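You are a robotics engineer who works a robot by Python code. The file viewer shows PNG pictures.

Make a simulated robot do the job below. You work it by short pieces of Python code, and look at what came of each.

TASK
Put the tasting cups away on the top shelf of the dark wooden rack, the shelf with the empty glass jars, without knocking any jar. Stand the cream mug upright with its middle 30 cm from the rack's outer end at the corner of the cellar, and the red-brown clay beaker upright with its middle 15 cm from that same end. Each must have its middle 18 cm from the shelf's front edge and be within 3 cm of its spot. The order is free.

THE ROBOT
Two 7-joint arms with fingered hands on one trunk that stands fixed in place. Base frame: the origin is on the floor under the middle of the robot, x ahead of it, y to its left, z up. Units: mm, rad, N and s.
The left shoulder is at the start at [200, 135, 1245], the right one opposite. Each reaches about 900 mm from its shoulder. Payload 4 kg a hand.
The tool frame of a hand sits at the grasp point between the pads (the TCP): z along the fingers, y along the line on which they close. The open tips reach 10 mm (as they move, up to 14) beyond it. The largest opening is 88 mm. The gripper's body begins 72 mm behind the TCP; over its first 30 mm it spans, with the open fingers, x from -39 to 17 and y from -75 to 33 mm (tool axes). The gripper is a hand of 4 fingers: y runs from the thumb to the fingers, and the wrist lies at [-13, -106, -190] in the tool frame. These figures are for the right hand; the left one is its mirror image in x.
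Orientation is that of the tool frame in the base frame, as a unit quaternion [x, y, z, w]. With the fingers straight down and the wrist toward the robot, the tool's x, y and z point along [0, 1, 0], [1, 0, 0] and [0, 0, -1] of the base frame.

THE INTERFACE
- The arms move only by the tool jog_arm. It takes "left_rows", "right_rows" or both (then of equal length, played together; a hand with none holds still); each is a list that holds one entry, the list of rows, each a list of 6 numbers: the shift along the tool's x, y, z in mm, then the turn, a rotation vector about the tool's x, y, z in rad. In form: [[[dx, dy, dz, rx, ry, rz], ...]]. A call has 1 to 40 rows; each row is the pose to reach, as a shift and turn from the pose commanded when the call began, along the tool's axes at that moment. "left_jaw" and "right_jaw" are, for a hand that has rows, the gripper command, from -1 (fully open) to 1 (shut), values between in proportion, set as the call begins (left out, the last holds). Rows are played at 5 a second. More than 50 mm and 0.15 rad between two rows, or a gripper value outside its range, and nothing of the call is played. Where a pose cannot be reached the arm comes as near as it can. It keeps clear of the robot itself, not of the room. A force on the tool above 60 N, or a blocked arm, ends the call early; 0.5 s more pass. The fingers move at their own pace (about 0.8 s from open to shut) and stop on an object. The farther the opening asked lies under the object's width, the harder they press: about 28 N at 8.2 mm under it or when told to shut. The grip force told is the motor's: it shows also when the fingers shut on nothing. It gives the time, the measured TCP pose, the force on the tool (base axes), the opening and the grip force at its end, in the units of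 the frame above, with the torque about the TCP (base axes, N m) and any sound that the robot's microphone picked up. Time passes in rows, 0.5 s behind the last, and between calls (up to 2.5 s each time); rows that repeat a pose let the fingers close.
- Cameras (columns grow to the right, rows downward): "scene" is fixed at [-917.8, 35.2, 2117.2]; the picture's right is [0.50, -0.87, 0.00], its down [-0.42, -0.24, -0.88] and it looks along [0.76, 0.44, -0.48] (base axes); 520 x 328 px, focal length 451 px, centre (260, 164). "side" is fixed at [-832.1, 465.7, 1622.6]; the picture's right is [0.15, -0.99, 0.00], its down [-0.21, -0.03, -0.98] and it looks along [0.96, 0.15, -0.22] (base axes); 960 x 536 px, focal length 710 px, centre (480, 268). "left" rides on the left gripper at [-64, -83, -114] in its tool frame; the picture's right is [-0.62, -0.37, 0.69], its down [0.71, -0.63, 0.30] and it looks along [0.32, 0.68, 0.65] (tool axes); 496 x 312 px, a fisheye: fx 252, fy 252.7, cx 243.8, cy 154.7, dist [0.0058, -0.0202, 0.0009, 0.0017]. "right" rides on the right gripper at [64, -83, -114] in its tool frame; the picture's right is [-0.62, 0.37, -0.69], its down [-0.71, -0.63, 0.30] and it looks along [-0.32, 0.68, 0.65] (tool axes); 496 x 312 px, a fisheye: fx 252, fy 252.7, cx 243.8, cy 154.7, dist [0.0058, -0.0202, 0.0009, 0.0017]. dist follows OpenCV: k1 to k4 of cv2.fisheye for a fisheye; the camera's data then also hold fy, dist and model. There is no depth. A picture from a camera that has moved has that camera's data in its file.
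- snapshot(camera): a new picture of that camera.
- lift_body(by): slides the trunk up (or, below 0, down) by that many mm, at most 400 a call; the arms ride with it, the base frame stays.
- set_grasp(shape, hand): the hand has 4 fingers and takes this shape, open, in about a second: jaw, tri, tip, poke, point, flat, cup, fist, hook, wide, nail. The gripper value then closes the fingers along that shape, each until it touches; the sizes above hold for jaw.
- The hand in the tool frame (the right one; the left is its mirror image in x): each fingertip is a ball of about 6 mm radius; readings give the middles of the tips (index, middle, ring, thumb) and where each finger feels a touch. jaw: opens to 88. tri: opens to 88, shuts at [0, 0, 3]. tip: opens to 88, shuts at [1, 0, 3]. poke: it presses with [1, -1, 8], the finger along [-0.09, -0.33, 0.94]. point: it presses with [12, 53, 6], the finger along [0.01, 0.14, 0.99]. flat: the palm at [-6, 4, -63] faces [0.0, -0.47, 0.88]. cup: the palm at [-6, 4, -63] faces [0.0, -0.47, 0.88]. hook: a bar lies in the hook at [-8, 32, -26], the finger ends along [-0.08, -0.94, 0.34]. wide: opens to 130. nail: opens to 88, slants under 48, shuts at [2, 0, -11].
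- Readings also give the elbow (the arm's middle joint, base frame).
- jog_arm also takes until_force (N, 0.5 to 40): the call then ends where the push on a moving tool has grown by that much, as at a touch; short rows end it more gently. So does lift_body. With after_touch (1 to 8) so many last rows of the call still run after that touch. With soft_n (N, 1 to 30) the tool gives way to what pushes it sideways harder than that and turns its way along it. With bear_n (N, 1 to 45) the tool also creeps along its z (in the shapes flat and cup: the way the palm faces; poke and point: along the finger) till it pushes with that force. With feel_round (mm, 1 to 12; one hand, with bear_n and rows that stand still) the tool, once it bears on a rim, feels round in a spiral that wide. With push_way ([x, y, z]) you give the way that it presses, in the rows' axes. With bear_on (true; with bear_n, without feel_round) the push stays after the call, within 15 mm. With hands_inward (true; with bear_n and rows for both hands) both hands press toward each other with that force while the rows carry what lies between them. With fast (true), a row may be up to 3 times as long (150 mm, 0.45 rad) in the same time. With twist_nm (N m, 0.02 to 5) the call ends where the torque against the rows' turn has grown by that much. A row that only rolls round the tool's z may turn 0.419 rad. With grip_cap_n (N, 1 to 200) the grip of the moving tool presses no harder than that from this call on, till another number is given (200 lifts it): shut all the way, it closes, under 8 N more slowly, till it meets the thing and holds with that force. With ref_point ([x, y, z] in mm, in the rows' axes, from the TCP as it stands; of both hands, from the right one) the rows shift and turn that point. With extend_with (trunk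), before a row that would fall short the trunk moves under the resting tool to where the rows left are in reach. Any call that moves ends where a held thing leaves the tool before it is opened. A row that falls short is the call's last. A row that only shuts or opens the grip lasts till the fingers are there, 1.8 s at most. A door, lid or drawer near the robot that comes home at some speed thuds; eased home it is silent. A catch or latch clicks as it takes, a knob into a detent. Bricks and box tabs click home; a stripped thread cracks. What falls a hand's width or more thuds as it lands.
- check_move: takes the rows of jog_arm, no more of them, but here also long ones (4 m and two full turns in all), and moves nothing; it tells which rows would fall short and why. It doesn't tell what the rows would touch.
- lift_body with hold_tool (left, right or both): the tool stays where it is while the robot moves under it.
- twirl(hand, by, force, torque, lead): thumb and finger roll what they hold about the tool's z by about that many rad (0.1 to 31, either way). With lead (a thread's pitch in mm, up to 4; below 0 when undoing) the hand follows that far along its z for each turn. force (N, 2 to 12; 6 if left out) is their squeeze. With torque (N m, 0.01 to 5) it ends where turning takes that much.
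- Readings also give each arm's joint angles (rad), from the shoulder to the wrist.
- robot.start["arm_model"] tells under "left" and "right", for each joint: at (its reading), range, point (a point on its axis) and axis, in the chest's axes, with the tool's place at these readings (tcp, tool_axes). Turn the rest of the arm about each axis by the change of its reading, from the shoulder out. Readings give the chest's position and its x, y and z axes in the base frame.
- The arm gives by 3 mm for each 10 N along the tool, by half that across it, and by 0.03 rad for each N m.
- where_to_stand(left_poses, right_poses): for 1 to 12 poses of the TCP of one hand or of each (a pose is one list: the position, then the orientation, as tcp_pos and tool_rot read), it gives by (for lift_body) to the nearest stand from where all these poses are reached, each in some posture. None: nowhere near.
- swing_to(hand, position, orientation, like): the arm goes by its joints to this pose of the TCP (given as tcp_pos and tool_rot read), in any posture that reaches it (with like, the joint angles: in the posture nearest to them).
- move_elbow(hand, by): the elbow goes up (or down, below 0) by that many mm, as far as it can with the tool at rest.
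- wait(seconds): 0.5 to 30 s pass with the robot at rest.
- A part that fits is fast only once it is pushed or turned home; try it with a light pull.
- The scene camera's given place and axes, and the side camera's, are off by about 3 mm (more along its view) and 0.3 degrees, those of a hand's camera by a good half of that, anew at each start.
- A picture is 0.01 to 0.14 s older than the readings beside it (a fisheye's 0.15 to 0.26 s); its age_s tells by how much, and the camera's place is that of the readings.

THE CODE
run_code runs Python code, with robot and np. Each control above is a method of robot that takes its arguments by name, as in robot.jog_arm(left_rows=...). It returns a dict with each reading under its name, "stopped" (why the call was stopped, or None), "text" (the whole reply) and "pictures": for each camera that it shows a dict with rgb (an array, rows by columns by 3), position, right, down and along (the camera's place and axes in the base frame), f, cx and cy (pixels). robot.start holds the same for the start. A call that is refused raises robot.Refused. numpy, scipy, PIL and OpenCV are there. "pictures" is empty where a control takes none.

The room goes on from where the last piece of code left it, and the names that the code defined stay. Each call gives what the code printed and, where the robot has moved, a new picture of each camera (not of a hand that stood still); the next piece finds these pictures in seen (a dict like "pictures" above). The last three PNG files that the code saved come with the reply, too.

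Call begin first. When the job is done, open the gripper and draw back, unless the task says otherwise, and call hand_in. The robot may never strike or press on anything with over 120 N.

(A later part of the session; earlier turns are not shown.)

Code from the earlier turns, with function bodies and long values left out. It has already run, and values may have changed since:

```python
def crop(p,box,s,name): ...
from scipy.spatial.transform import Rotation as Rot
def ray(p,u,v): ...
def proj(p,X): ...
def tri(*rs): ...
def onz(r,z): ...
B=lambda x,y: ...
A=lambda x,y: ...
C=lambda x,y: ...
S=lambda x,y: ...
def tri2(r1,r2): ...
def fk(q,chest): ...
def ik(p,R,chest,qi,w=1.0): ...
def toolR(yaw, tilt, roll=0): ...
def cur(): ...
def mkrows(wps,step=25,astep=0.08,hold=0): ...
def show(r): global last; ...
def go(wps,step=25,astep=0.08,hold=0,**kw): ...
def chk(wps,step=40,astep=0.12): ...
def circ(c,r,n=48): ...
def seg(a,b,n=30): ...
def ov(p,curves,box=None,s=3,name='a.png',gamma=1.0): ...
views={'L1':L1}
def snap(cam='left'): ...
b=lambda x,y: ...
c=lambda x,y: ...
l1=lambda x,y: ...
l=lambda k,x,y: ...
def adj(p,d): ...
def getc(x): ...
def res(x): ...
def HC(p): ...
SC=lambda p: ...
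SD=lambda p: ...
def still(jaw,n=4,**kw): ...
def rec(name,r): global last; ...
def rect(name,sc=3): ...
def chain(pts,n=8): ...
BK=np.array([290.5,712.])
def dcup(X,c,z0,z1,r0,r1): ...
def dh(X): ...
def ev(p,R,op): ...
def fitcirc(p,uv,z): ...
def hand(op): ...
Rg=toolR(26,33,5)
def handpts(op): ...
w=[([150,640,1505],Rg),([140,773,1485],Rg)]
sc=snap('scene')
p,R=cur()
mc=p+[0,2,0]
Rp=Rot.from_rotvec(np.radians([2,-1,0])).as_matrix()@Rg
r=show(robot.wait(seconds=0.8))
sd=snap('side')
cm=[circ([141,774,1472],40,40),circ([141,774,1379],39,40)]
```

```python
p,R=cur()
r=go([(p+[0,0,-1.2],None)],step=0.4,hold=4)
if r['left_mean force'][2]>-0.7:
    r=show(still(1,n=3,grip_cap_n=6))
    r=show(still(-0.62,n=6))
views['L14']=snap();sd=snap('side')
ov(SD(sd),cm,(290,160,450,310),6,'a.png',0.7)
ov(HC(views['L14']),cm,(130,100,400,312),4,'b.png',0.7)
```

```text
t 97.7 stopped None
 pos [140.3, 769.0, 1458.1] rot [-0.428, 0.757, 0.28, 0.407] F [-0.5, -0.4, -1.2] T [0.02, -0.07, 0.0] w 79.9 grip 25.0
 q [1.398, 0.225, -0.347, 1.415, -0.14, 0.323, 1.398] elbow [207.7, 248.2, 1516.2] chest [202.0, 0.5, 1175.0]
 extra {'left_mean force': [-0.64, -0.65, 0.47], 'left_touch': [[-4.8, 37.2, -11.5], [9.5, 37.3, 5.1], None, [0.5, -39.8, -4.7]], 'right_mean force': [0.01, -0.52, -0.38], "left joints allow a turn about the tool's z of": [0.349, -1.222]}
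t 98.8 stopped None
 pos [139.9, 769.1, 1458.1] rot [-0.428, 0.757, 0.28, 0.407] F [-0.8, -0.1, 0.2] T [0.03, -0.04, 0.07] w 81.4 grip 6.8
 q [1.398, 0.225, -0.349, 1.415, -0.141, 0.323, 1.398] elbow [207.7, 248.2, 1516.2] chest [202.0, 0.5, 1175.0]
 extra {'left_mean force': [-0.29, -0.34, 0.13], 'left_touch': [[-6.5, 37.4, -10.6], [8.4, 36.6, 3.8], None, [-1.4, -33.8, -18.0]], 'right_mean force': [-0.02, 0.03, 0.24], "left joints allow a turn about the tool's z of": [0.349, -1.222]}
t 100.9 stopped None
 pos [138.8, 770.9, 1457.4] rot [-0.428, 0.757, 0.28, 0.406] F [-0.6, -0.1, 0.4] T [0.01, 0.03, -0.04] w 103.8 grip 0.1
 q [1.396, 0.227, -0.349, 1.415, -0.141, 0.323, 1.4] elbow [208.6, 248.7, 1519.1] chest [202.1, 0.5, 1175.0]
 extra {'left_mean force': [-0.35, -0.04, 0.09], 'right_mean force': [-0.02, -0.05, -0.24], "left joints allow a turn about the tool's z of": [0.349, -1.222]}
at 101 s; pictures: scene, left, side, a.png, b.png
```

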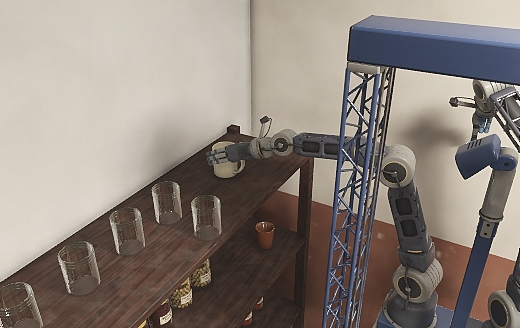

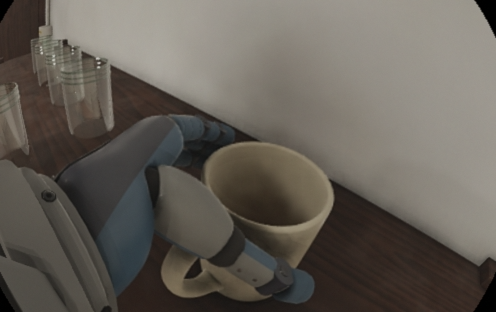

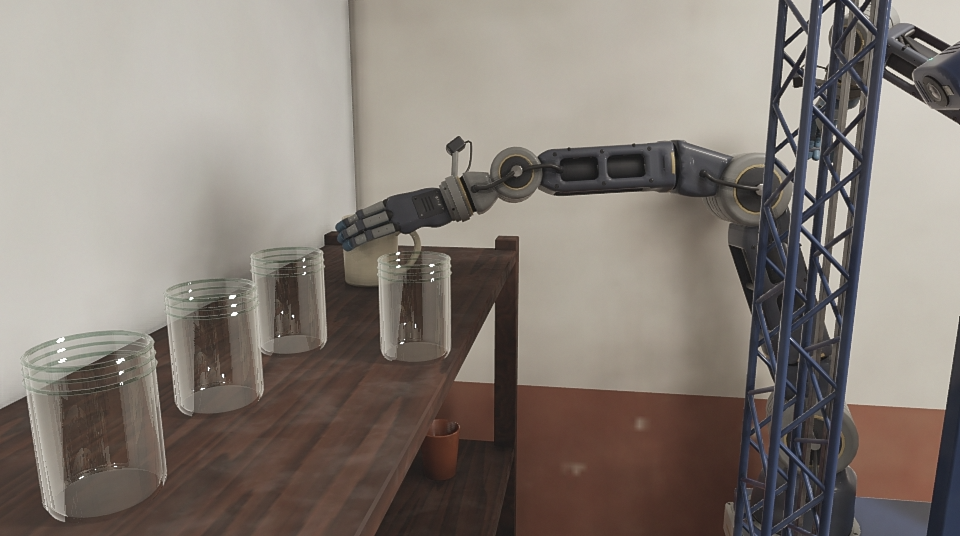

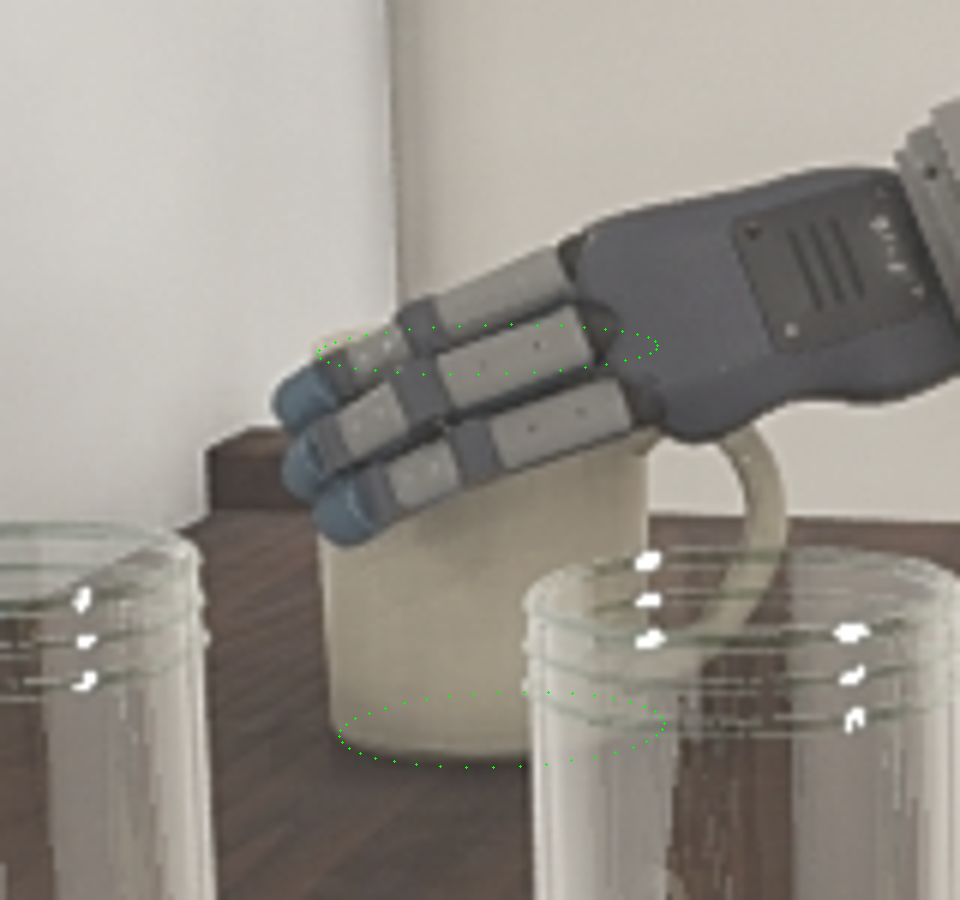

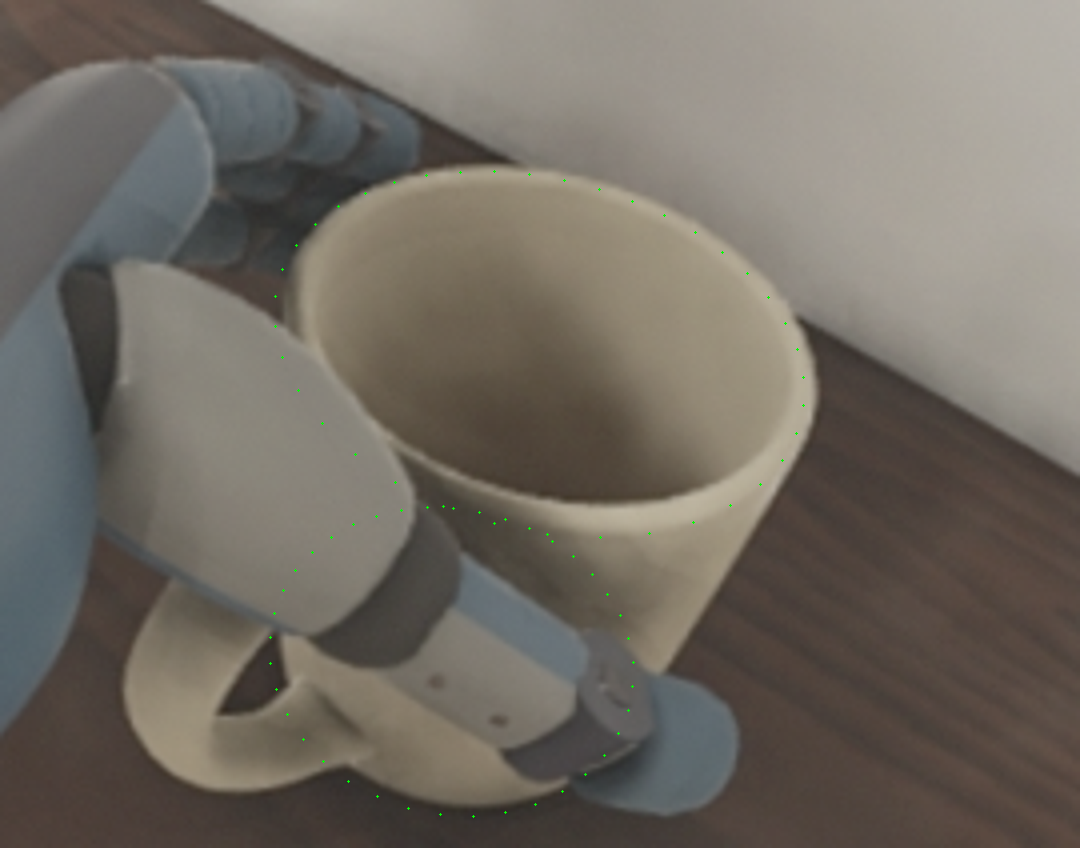

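```python
p,R=cur()
r=go([(p-40*R[:,2]+[0,0,5],None),(p-110*R[:,2]+[0,0,15],None)],step=6,until_force=3)
assert r['stopped'] is None
r=go([([215,510,1530],toolR(26,30,3))],step=20,hold=2)
views['L15']=snap();sd=snap('side');sc=snap('scene')
cm=[circ([142,776,1474],40,40),circ([142,776,1381],39,40)]
rack=[seg([445,594.5,1378],[-300,594.5,1378],60),seg([426,594,1378],[426,950,1378]),seg([445,592,1397],[445,951,1397])]
ov(HC(views['L15']),cm+rack,None,3,'b.png',0.7)
ov(SC(sc),cm+rack,(170,100,330,210),7,'c.png',0.7)
```

```text
t 106.0 stopped None
 pos [98.5, 684.1, 1529.2] rot [-0.428, 0.757, 0.28, 0.406] F [0.5, 0.8, 0.2] T [0.02, 0.0, -0.01] w 103.8 grip 0.0
 q [1.484, 0.021, -0.335, 1.435, 0.01, 0.489, 1.159] elbow [192.1, 178.2, 1533.8] chest [202.0, 0.4, 1175.0]
 extra {"left joints allow a turn about the tool's z of": [0.175, -1.222]}
t 109.1 stopped None
 pos [214.7, 509.8, 1529.1] rot [-0.437, 0.748, 0.275, 0.417] F [-0.5, 0.7, -0.3] T [0.01, 0.0, 0.01] w 103.8 grip 0.1
 q [1.557, -0.475, 0.082, 1.854, -0.487, 0.663, 1.758] elbow [198.0, 1.7, 1512.6] chest [202.1, 0.1, 1175.0]
 extra {'left_mean force': [0.09, -0.05, -0.06], 'right_mean force': [0.05, -0.17, -0.26], "left joints allow a turn about the tool's z of": [0.175, -2.094]}
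at 109 s; pictures: scene, left, side, b.png, c.png
```

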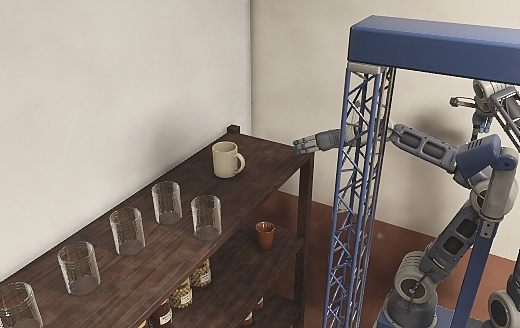

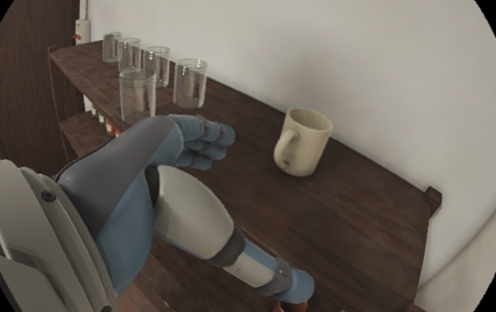

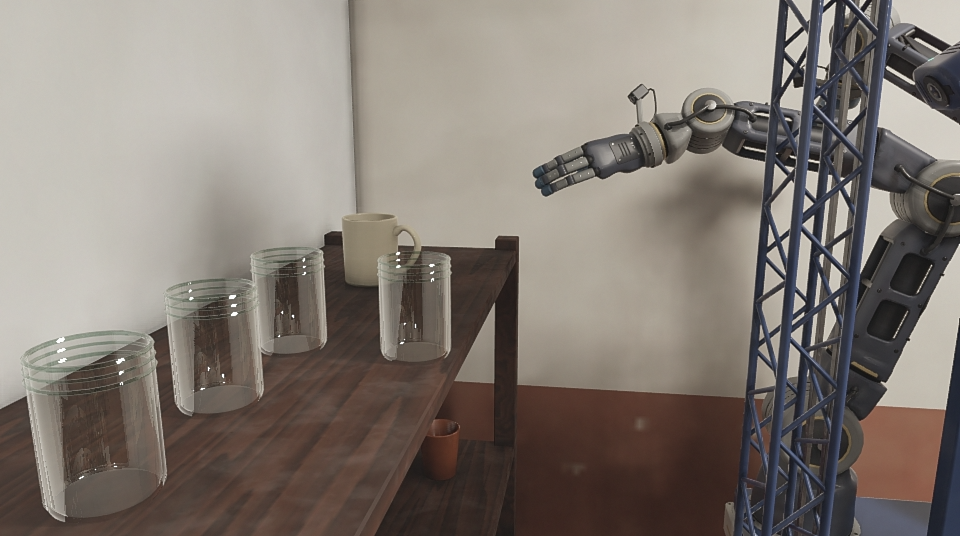

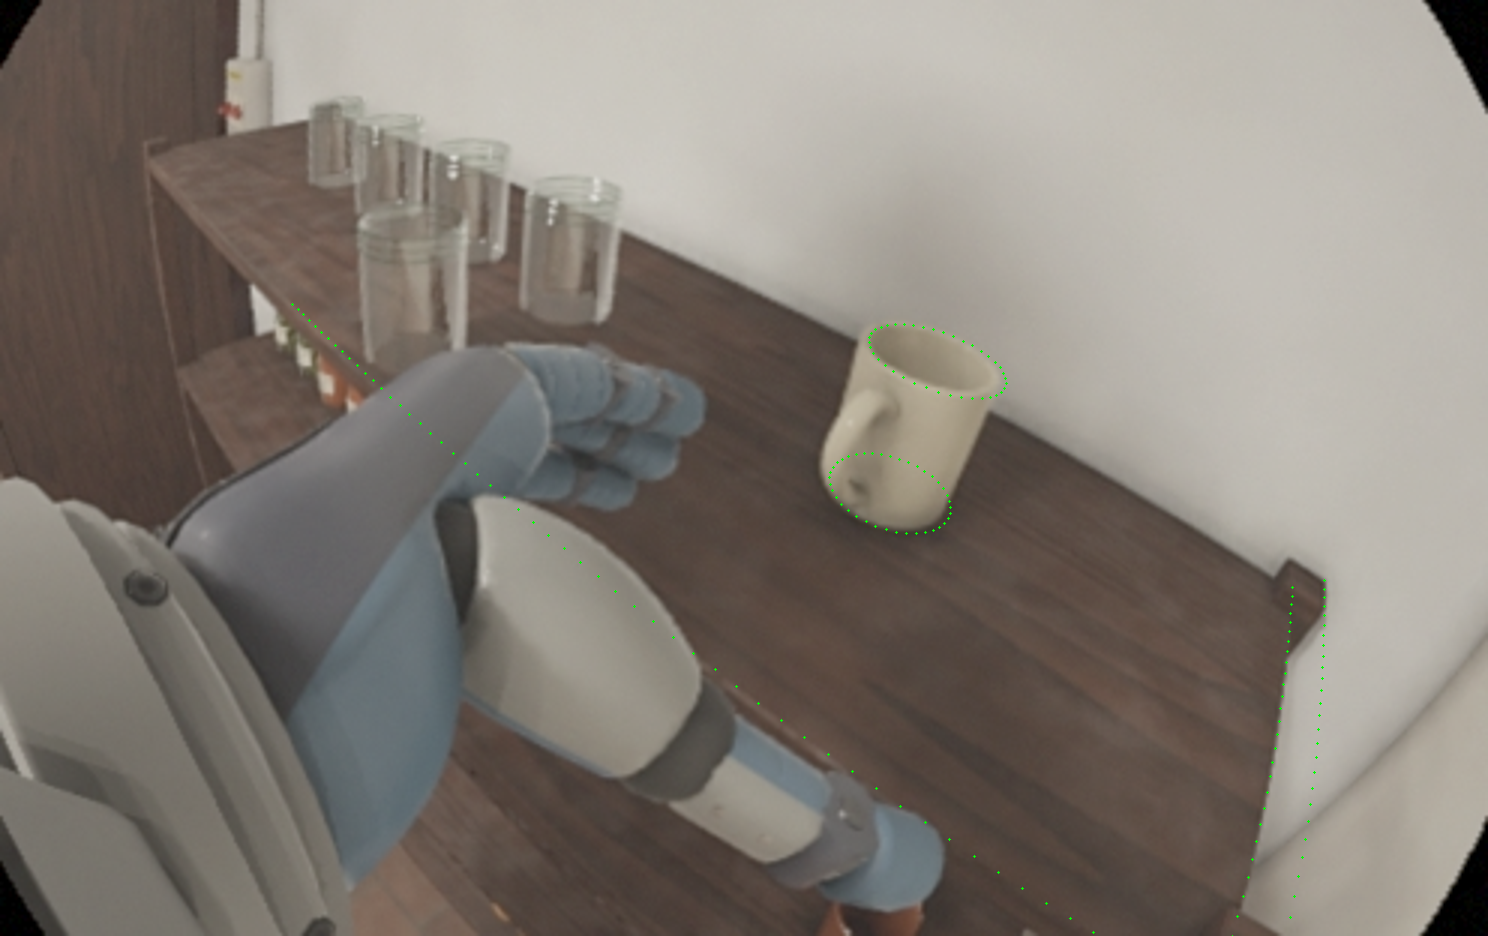

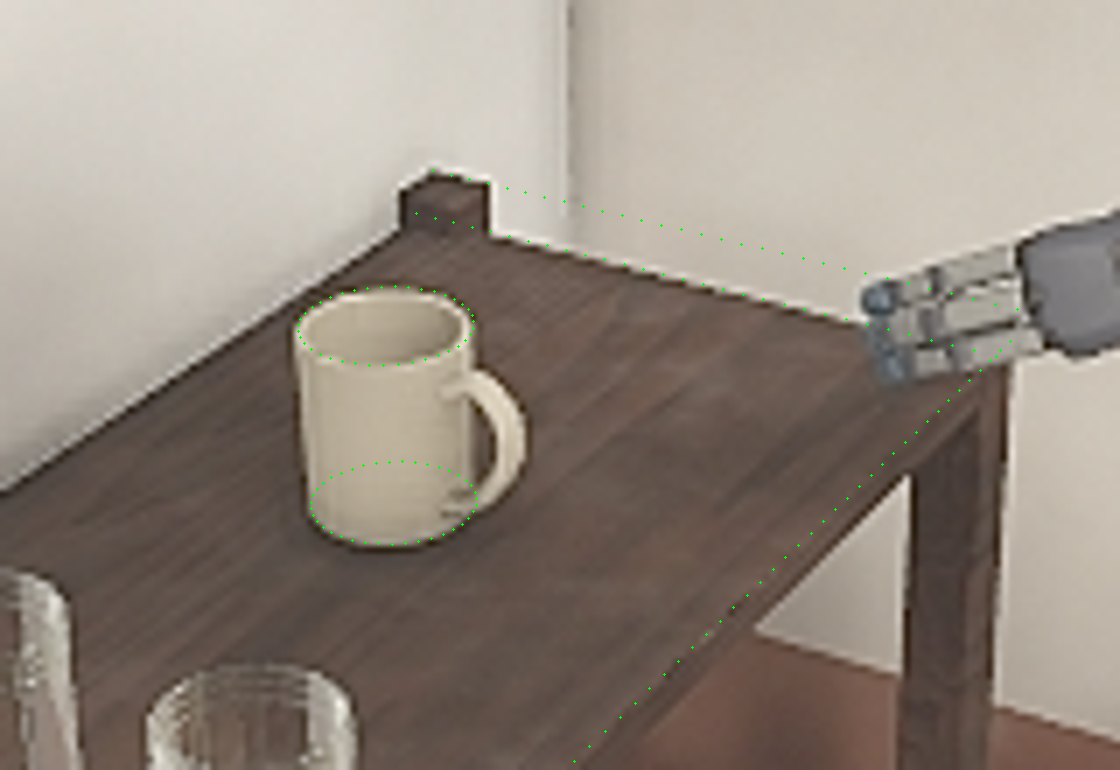

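```python
r=show(robot.lift_body(by=-360))
Rb=toolR(24,22,4);pb=np.r_[BK,1053]-Rb@np.array([4,1,1.]);print(pb)
w=[(pb-150*Rb[:,2],Rb)]
chk(w+[(pb,Rb)]);r=go(w,step=15,hold=2,left_jaw=-0.55)
views['L16']=snap()
cb=[circ([*BK,1083],36.5,40),circ([*BK,1000],27,40)]
ov(HC(views['L16']),cb,(200,110,450,312),5,'b.png',0.7)
```

```text
t 114.1 stopped None
 pos [214.3, 509.7, 1170.8] rot [-0.437, 0.748, 0.275, 0.417] F [0.0, 0.6, -0.3] T [0.0, -0.01, -0.04] w 103.8 grip 0.0
 q [1.588, -0.478, 0.096, 1.859, -0.461, 0.649, 1.737] elbow [206.0, 0.5, 1152.3] chest [200.7, 0.2, 817.0]
[ 291.89  711.98 1057.01]
every row is in reach
left fingertips at the last pose, as now bent (base frame): [[239.0, 738.0, 1065.0], [237.0, 735.0, 1052.0], [232.0, 727.0, 1040.0], [344.0, 686.0, 1053.0]]
t 116.0 stopped None
 pos [234.0, 586.2, 1110.7] rot [-0.429, 0.708, 0.321, 0.46] F [-0.5, -0.3, 0.5] T [0.0, -0.01, -0.01] w 98.8 grip 0.0
 q [1.995, -0.36, 0.454, 2.014, -0.84, 0.279, 2.328] elbow [252.2, 54.2, 1165.4] chest [201.2, 1.0, 814.2]
 extra {'left_mean force': [-0.12, 0.13, 0.03], 'right_mean force': [0.49, 0.03, 0.65], "left joints allow a turn about the tool's z of": [0.175, -2.269]}
at 116 s; pictures: scene, right, left, side, b.png
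```

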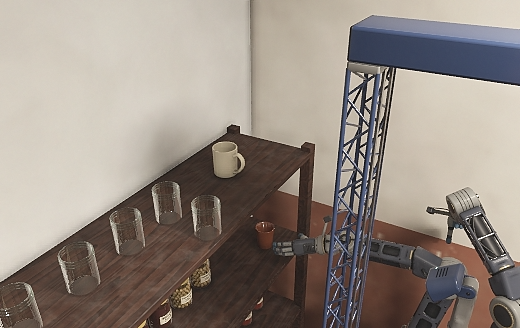

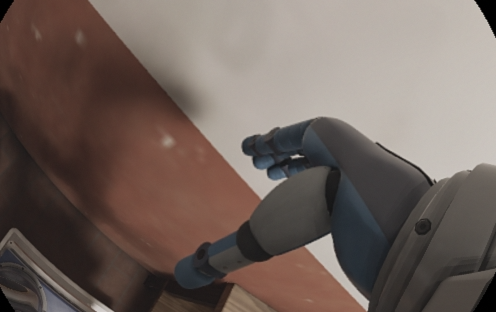

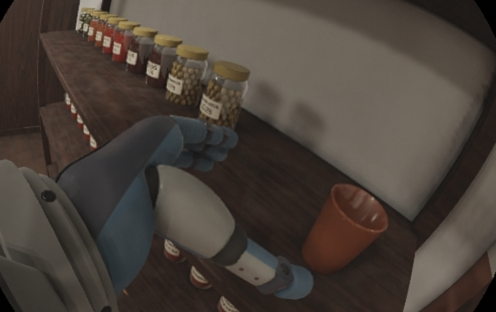

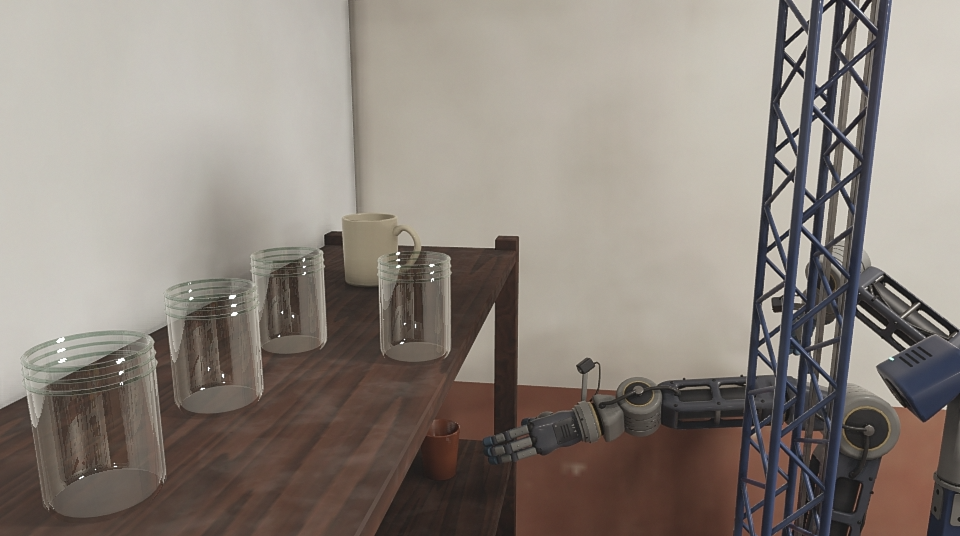

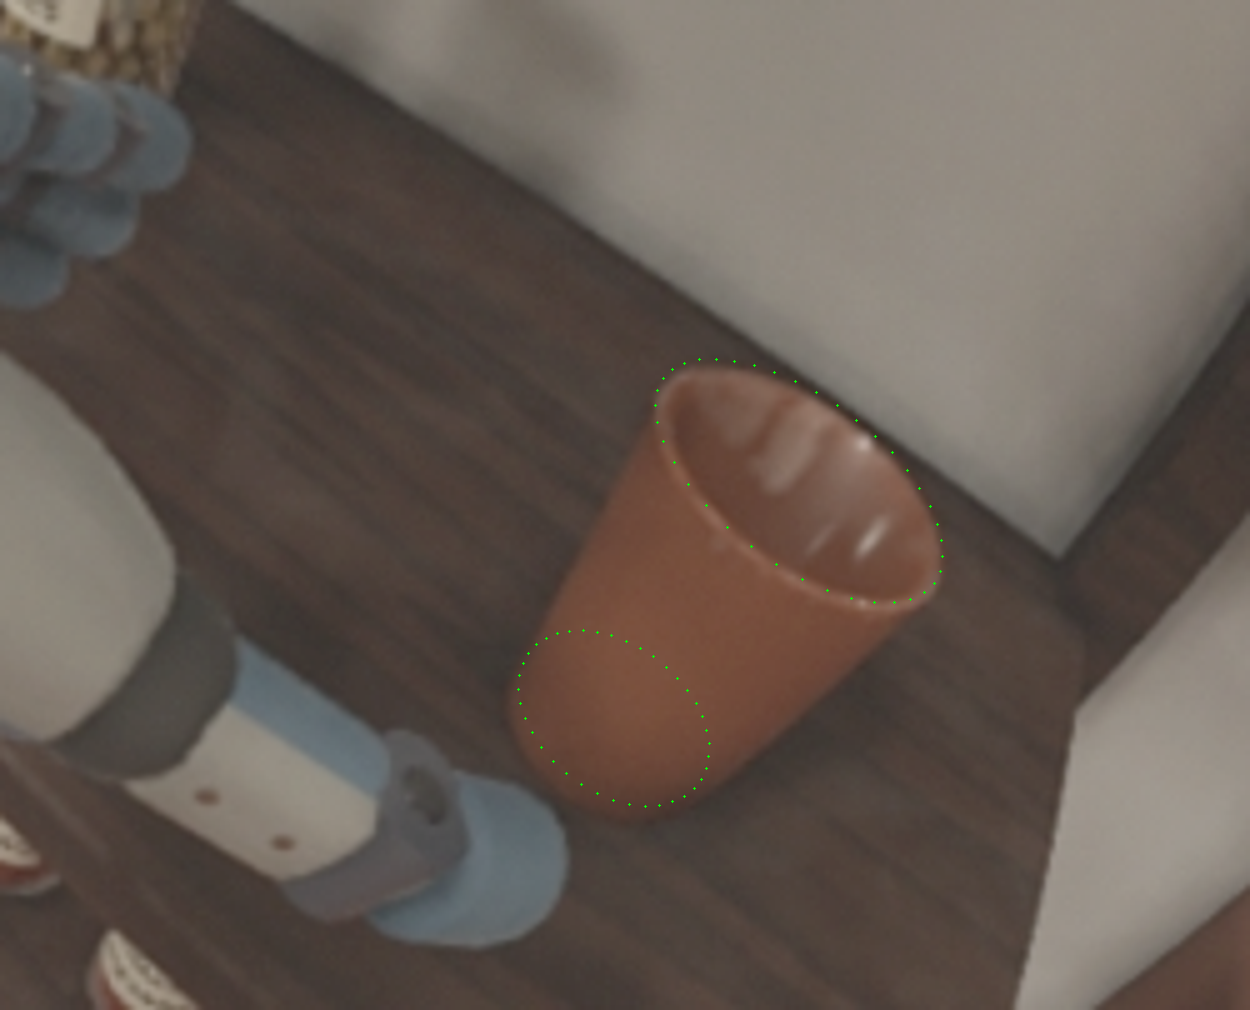

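```python
r=show(robot.lift_body(by=-50,hold_tool='left'))
Rb=toolR(24,26,4);pb=np.r_[BK+[0,-.5],1053]-Rb@np.array([4,0,0.]);print(pb)
w=[(pb-120*Rb[:,2],Rb),(pb-55*Rb[:,2],Rb)]
chk(w+[(pb,Rb)]);r=go(w,step=8,hold=3,until_force=3)
views['L17']=snap()
ov(HC(views['L17']),cb,(180,110,430,312),5,'b.png',0.7)
```

```text
t 117.4 stopped None
 pos [234.5, 586.9, 1111.8] rot [-0.429, 0.708, 0.321, 0.46] F [0.4, 0.5, 0.4] T [-0.05, -0.02, 0.02] w 98.8 grip 0.0
 q [1.81, -0.325, 0.319, 1.854, -0.721, 0.431, 2.147] elbow [231.2, 58.7, 1119.5] chest [202.4, 0.2, 765.6]
[ 291.47  712.98 1056.59]
every row is in reach
left fingertips at the last pose, as now bent (base frame): [[242.0, 738.0, 1064.0], [239.0, 734.0, 1051.0], [233.0, 726.0, 1040.0], [341.0, 687.0, 1053.0]]
t 122.0 stopped None
 pos [272.0, 667.0, 1078.4] rot [-0.435, 0.728, 0.305, 0.434] F [0.1, 0.2, 0.6] T [-0.01, 0.0, 0.0] w 98.8 grip 0.1
 q [1.841, -0.065, 0.515, 1.691, -1.035, 0.553, 2.396] elbow [216.5, 149.7, 1126.6] chest [202.4, 0.2, 765.6]
 extra {'left_mean force': [-0.19, 0.37, -0.09], 'right_mean force': [-0.25, -0.22, 0.06], "left joints allow a turn about the tool's z of": [0.349, -1.92]}
at 122 s; pictures: scene, right, left, side, b.png
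```

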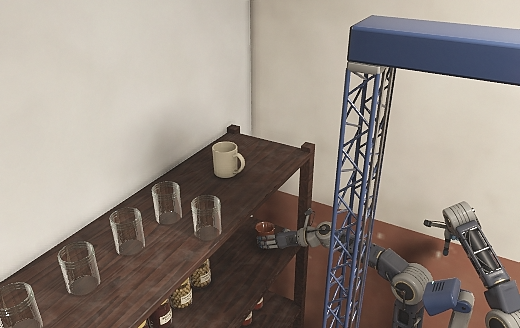

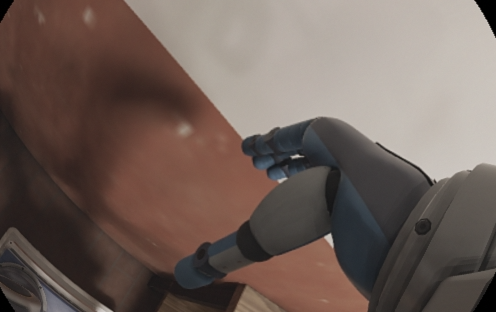

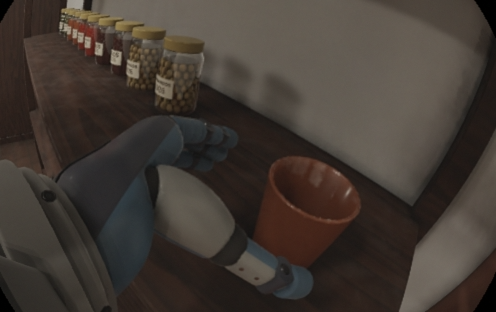

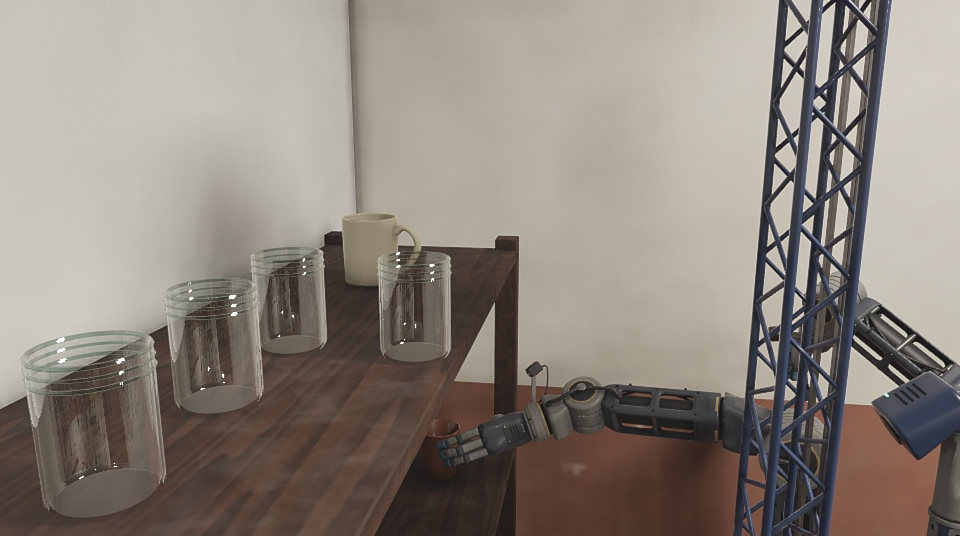

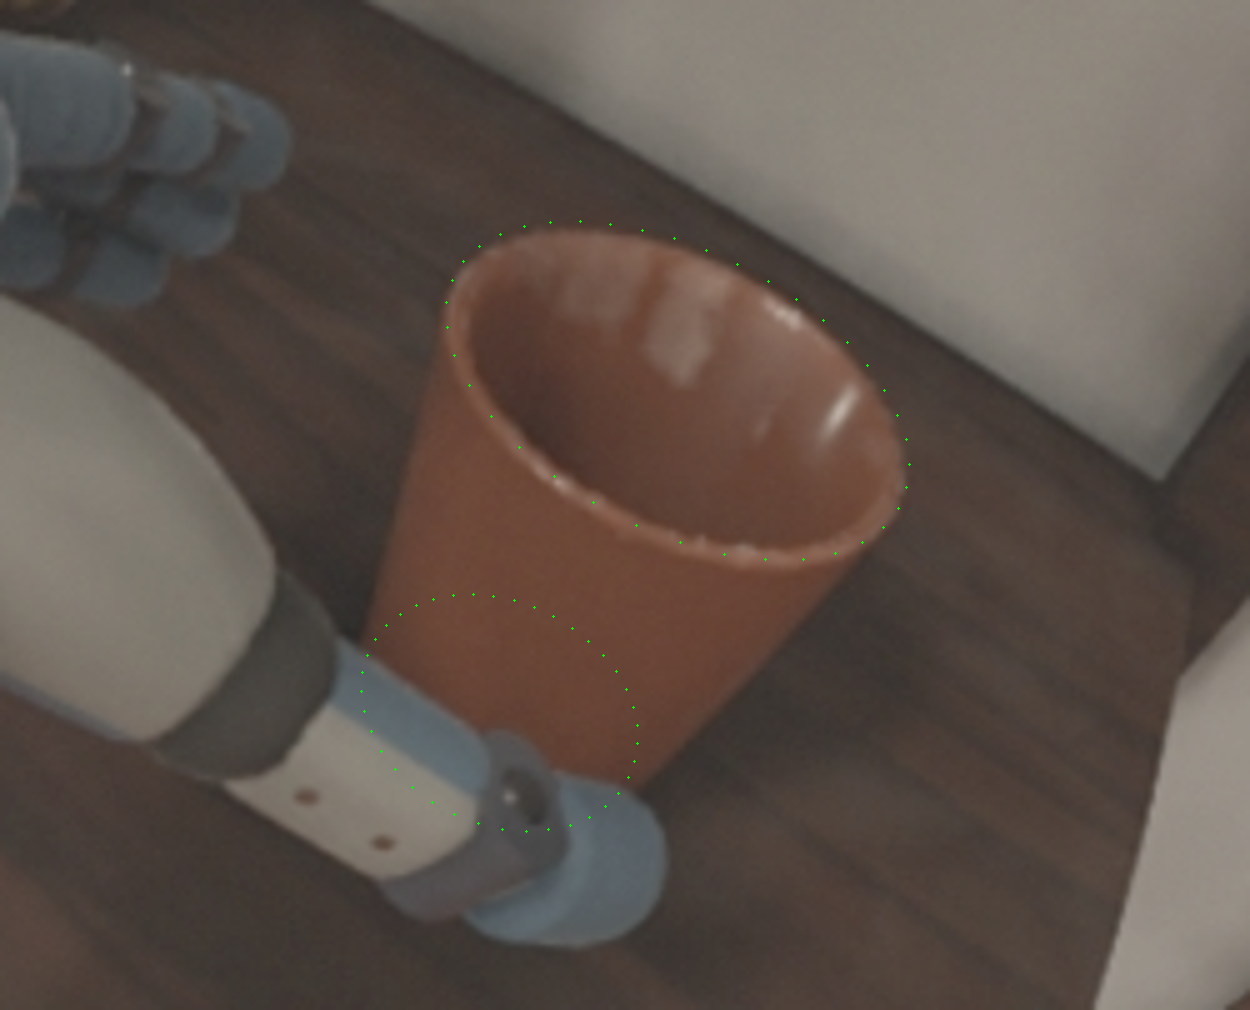

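```python
for op in (68,99): print(op,{k:round(v[3],1) for k,v in ev(pb,Rb,op).items()})
r=go([(pb,Rb)],step=4,hold=3,until_force=2.5)
views['L18']=snap()
ov(HC(views['L18']),cb,(130,100,400,312),5,'b.png',0.7)
```

```text
68 {'th': np.float64(-2.9), 'ix': np.float64(-1.7), 'md': np.float64(0.9), 'rg': np.float64(4.7), 'palm': np.float64(16.2), 'flange': np.float64(65.6)}
99 {'th': np.float64(5.6), 'ix': np.float64(9.6), 'md': np.float64(16.3), 'rg': np.float64(19.8), 'palm': np.float64(16.2), 'flange': np.float64(65.6)}
t 125.7 stopped None
 pos [292.1, 715.0, 1058.0] rot [-0.438, 0.727, 0.305, 0.432] F [0.2, -0.6, -0.8] T [0.01, -0.01, 0.01] w 98.8 grip 0.1
 q [1.77, 0.101, 0.546, 1.592, -1.229, 0.642, 2.543] elbow [207.1, 206.1, 1121.3] chest [202.4, 0.3, 765.6]
 extra {'left_mean force': [0.27, -0.7, 0.15], 'right_mean force': [-0.11, 0.11, 0.17], "left joints allow a turn about the tool's z of": [0.524, -1.745]}
at 126 s; pictures: scene, left, side, b.png
```

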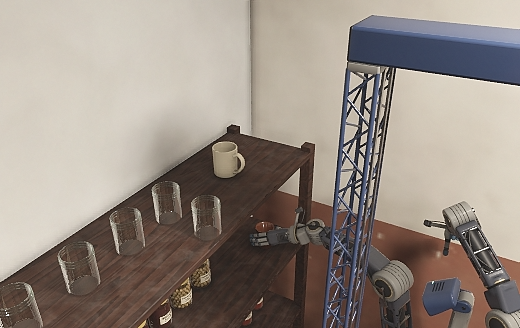

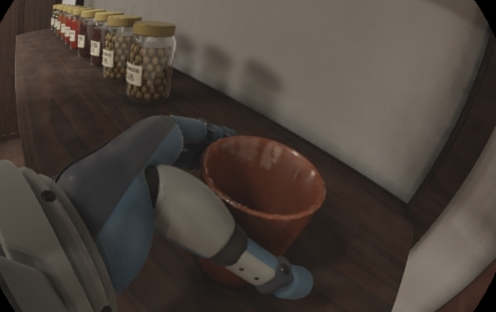

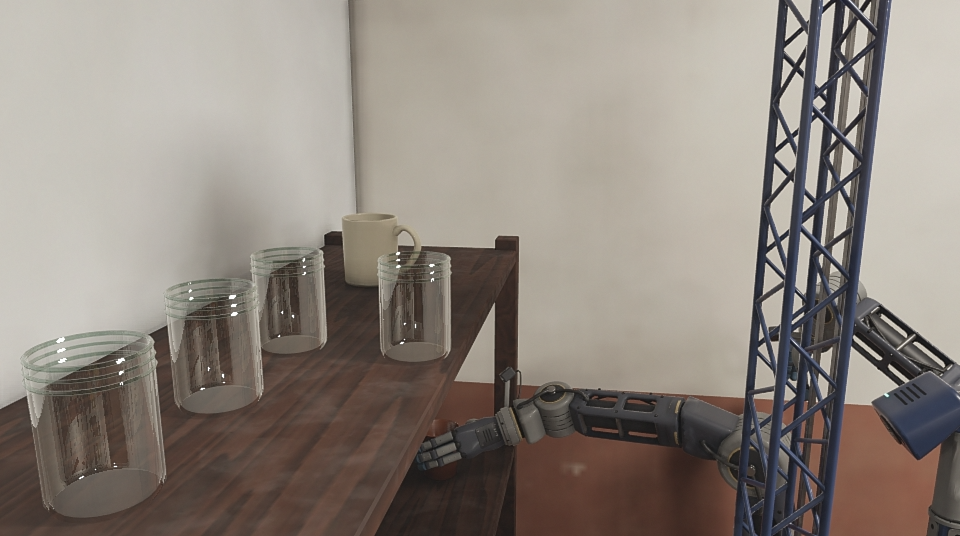

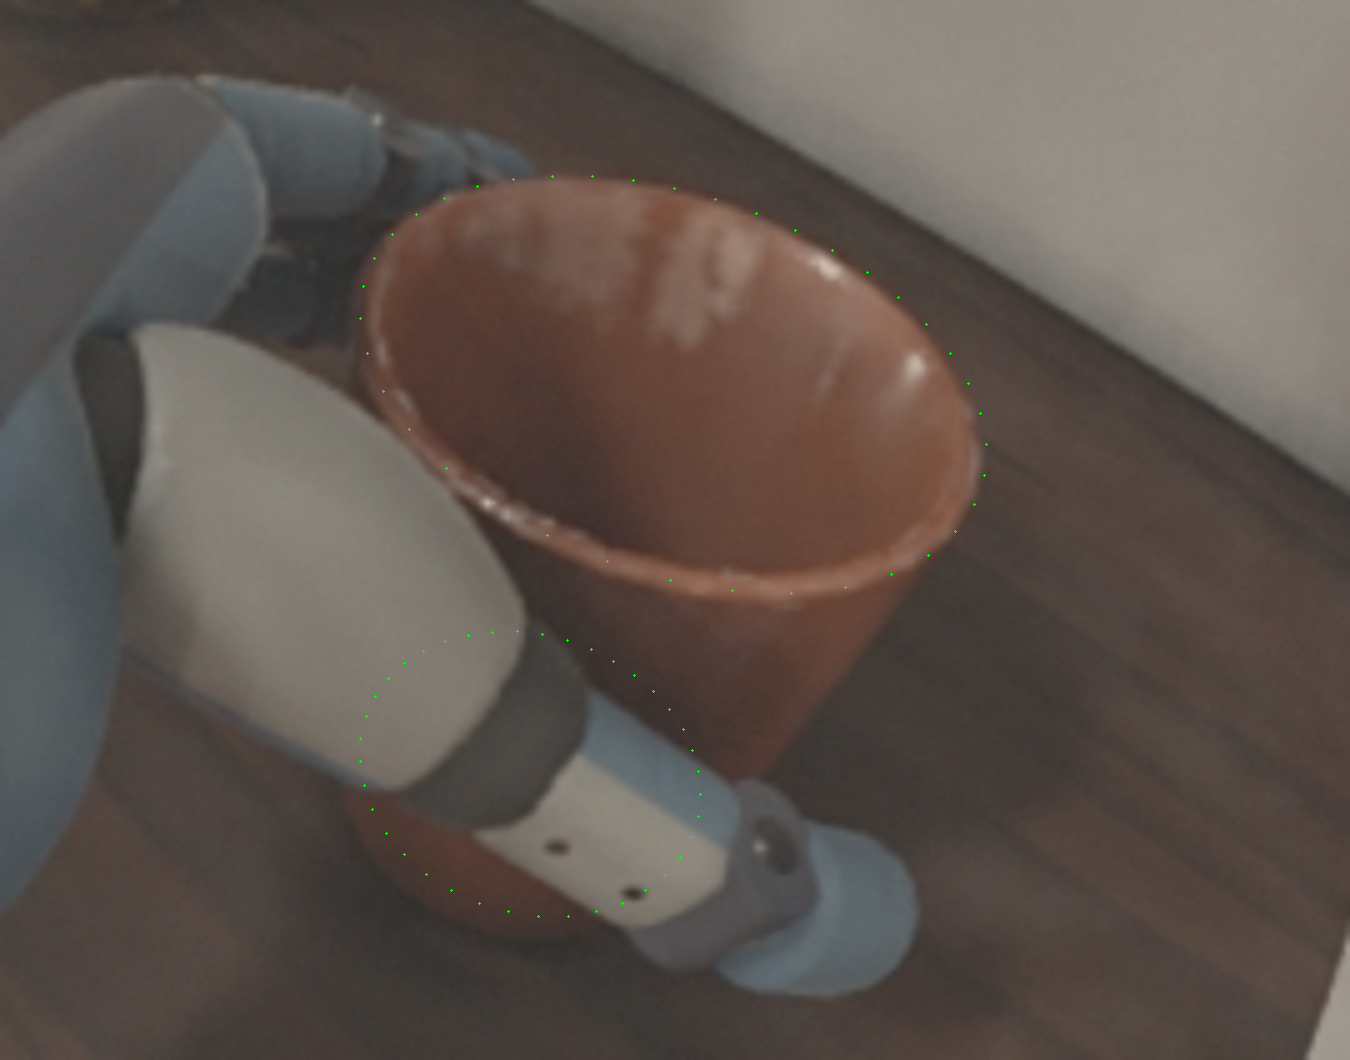

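```python
r=show(robot.jog_arm(left_rows=[[[0,0,-1.5,0,0,0],[0,0,-3,0,0,0],[0,0,-3,0,0,0]]]))
r=show(still(1,n=12,grip_cap_n=4));print(r['left_fingertips'])
r=show(still(1,n=5,grip_cap_n=16));print(r['left_fingertips'])
views['L19']=snap()
ov(HC(views['L19']),cb,(130,100,400,312),5,'b.png',0.7)
```

```text
t 126.3 stopped None
 pos [289.6, 711.9, 1059.8] rot [-0.438, 0.727, 0.305, 0.432] F [0.6, 0.3, 0.4] T [-0.01, -0.02, -0.02] w 98.8 grip 0.0
 q [1.773, 0.091, 0.545, 1.597, -1.218, 0.635, 2.536] elbow [208.4, 199.4, 1123.2] chest [202.4, 0.3, 765.6]
 extra {"left joints allow a turn about the tool's z of": [0.524, -1.745]}
t 129.9 stopped None
 pos [289.4, 712.1, 1059.4] rot [-0.438, 0.728, 0.305, 0.431] F [-0.1, 0.4, 0.5] T [0.04, 0.04, 0.01] w 59.9 grip 4.4
 q [1.773, 0.091, 0.545, 1.597, -1.22, 0.635, 2.536] elbow [208.4, 199.4, 1123.2] chest [202.4, 0.3, 765.6]
 extra {'left_mean force': [-0.16, 0.14, -0.1], 'left_touch': [[-6.2, 30.9, 3.3], [8.1, 27.9, 2.3], [22.4, 24.7, 0.2], [-0.3, -35.0, -4.3]], 'right_mean force': [0.0, -0.01, 0.01], "left joints allow a turn about the tool's z of": [0.524, -1.745]}
[[-5.2, 34.9, 2.8], [9.2, 32.7, 3.0], [22.7, 30.0, -0.8], [-0.7, -38.9, 3.2]]
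t 131.0 stopped None
 pos [289.4, 712.1, 1059.4] rot [-0.438, 0.728, 0.305, 0.431] F [-0.1, 0.1, 0.3] T [-0.01, -0.03, 0.01] w 58.3 grip 15.9
 q [1.773, 0.091, 0.545, 1.597, -1.22, 0.635, 2.536] elbow [208.4, 199.4, 1123.2] chest [202.4, 0.3, 765.6]
 extra {'left_mean force': [-0.29, -0.18, -0.07], 'left_touch': [[-5.0, 30.7, 2.6], [8.8, 28.3, 3.6], [23.0, 24.1, -0.4], [-0.6, -35.2, -2.4]], 'right_mean force': [0.05, 0.01, -0.2], "left joints allow a turn about the tool's z of": [0.524, -1.745]}
[[-5.0, 34.6, 3.6], [9.3, 32.4, 3.1], [22.6, 29.4, -0.4], [-0.1, -38.1, 2.1]]
at 131 s; pictures: scene, left, side, b.png
```

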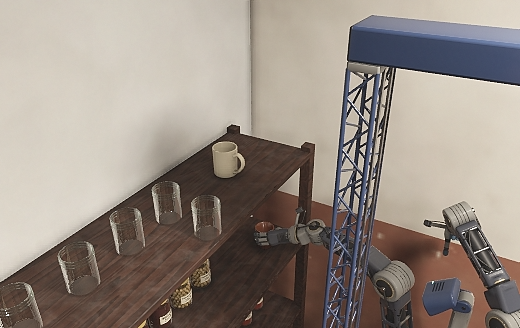

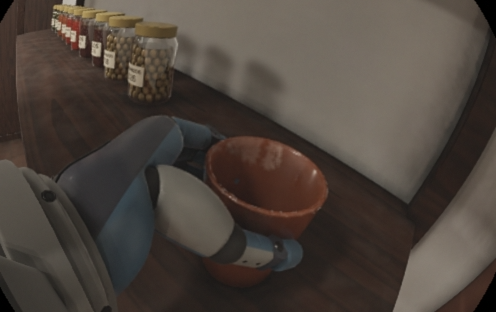

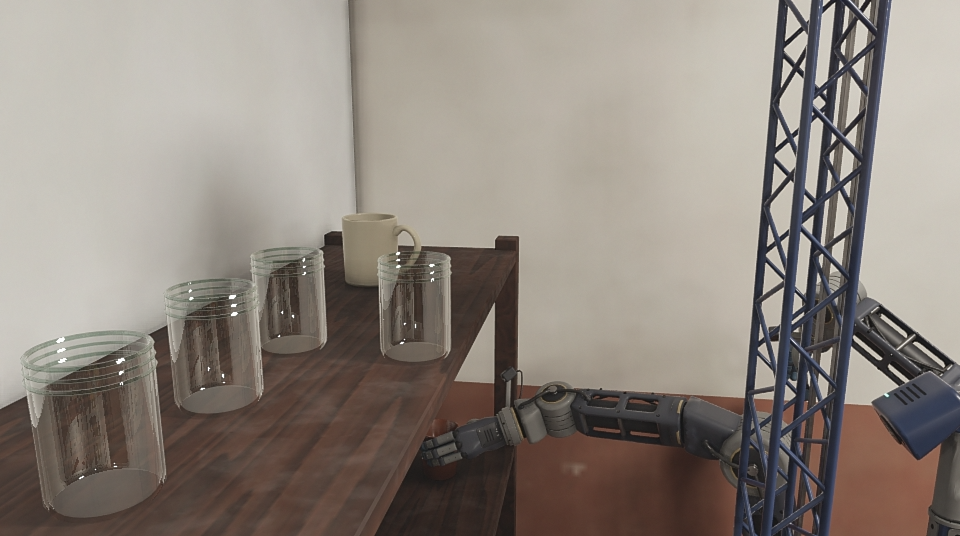

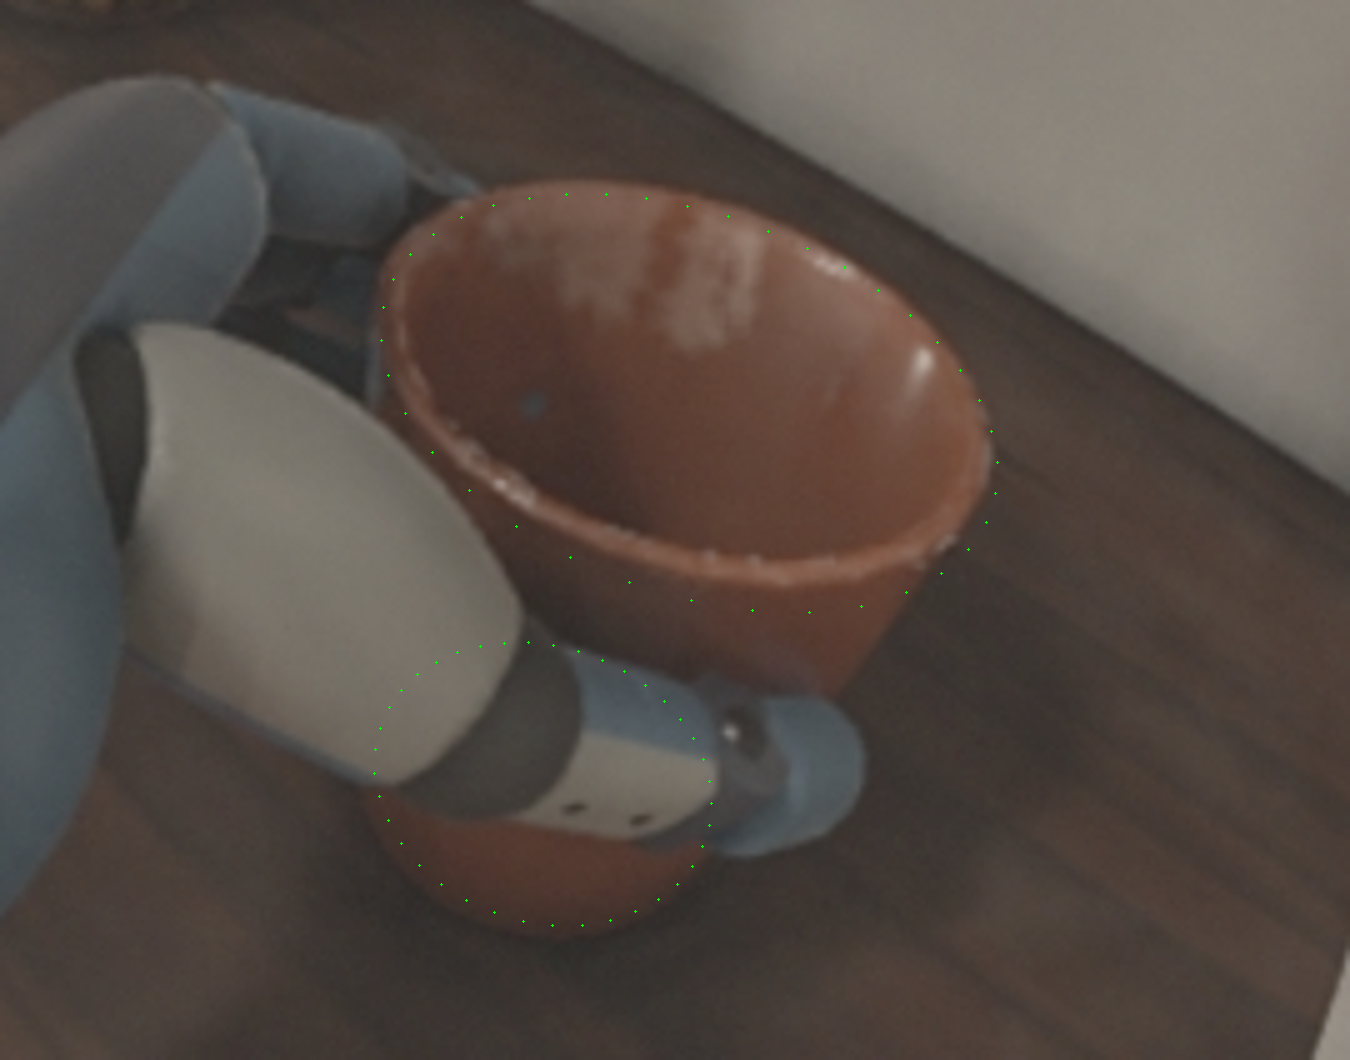

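```python
pbg=cur()[0]
r=go([(pbg+[0,0,25],None)],step=4,hold=4);print(r['left_fingertips'])
views['L20']=snap()
ov(HC(views['L20']),[c_+cur()[0]-pbg for c_ in cb],(130,100,400,312),4,'b.png',0.7)
if r['stopped'] is None and r['left_mean force'][2]<-0.6:
    w=[([265,620,1092],Rb),([225,510,1110],Rb)]
    chk(w);r=go(w,step=11,hold=3);print(r['left_fingertips'])
```

```text
t 133.3 stopped None
 pos [290.7, 710.7, 1085.2] rot [-0.438, 0.727, 0.305, 0.432] F [0.4, -0.2, -1.9] T [0.0, -0.01, 0.0] w 57.8 grip 16.2
 q [1.77, 0.093, 0.546, 1.518, -1.129, 0.67, 2.421] elbow [208.4, 199.4, 1123.2] chest [202.4, 0.3, 765.6]
 extra {'left_mean force': [-0.2, -0.04, -1.45], 'left_touch': [[-5.1, 29.9, 3.1], [8.5, 27.7, 3.3], [21.1, 25.1, -0.3], [0.9, -34.3, -2.1]], 'right_mean force': [-0.05, -0.05, -0.14], "left joints allow a turn about the tool's z of": [0.524, -1.745]}
[[-5.0, 34.6, 3.6], [9.7, 31.3, 2.6], [22.6, 29.4, -0.4], [1.8, -38.0, 2.4]]
every row is in reach
left fingertips at the last pose, as now bent (base frame): [[196.0, 529.0, 1114.0], [195.0, 522.0, 1100.0], [193.0, 514.0, 1090.0], [259.0, 495.0, 1105.0]]
t 138.3 stopped None
 pos [222.2, 509.9, 1110.1] rot [-0.438, 0.725, 0.305, 0.436] F [0.2, -0.1, -1.5] T [-0.01, 0.0, -0.01] w 59.1 grip 16.2
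 q [1.6, -0.506, 0.147, 1.951, -0.627, 0.572, 1.976] elbow [211.5, -7.5, 1101.1] chest [202.4, 0.1, 765.6]
 extra {'left_mean force': [-0.04, 0.04, -1.67], 'left_touch': [[-5.7, 31.1, 2.7], [8.1, 28.5, 3.6], [23.9, 24.4, 0.5], [0.0, -35.5, -3.2]], 'right_mean force': [0.2, 0.24, -0.05], "left joints allow a turn about the tool's z of": [0.0, -2.094]}
[[-5.0, 34.6, 3.6], [9.6, 31.4, 2.4], [24.3, 29.1, -0.3], [-0.5, -38.4, 3.1]]
at 138 s; pictures: scene, left, side, b.png
```

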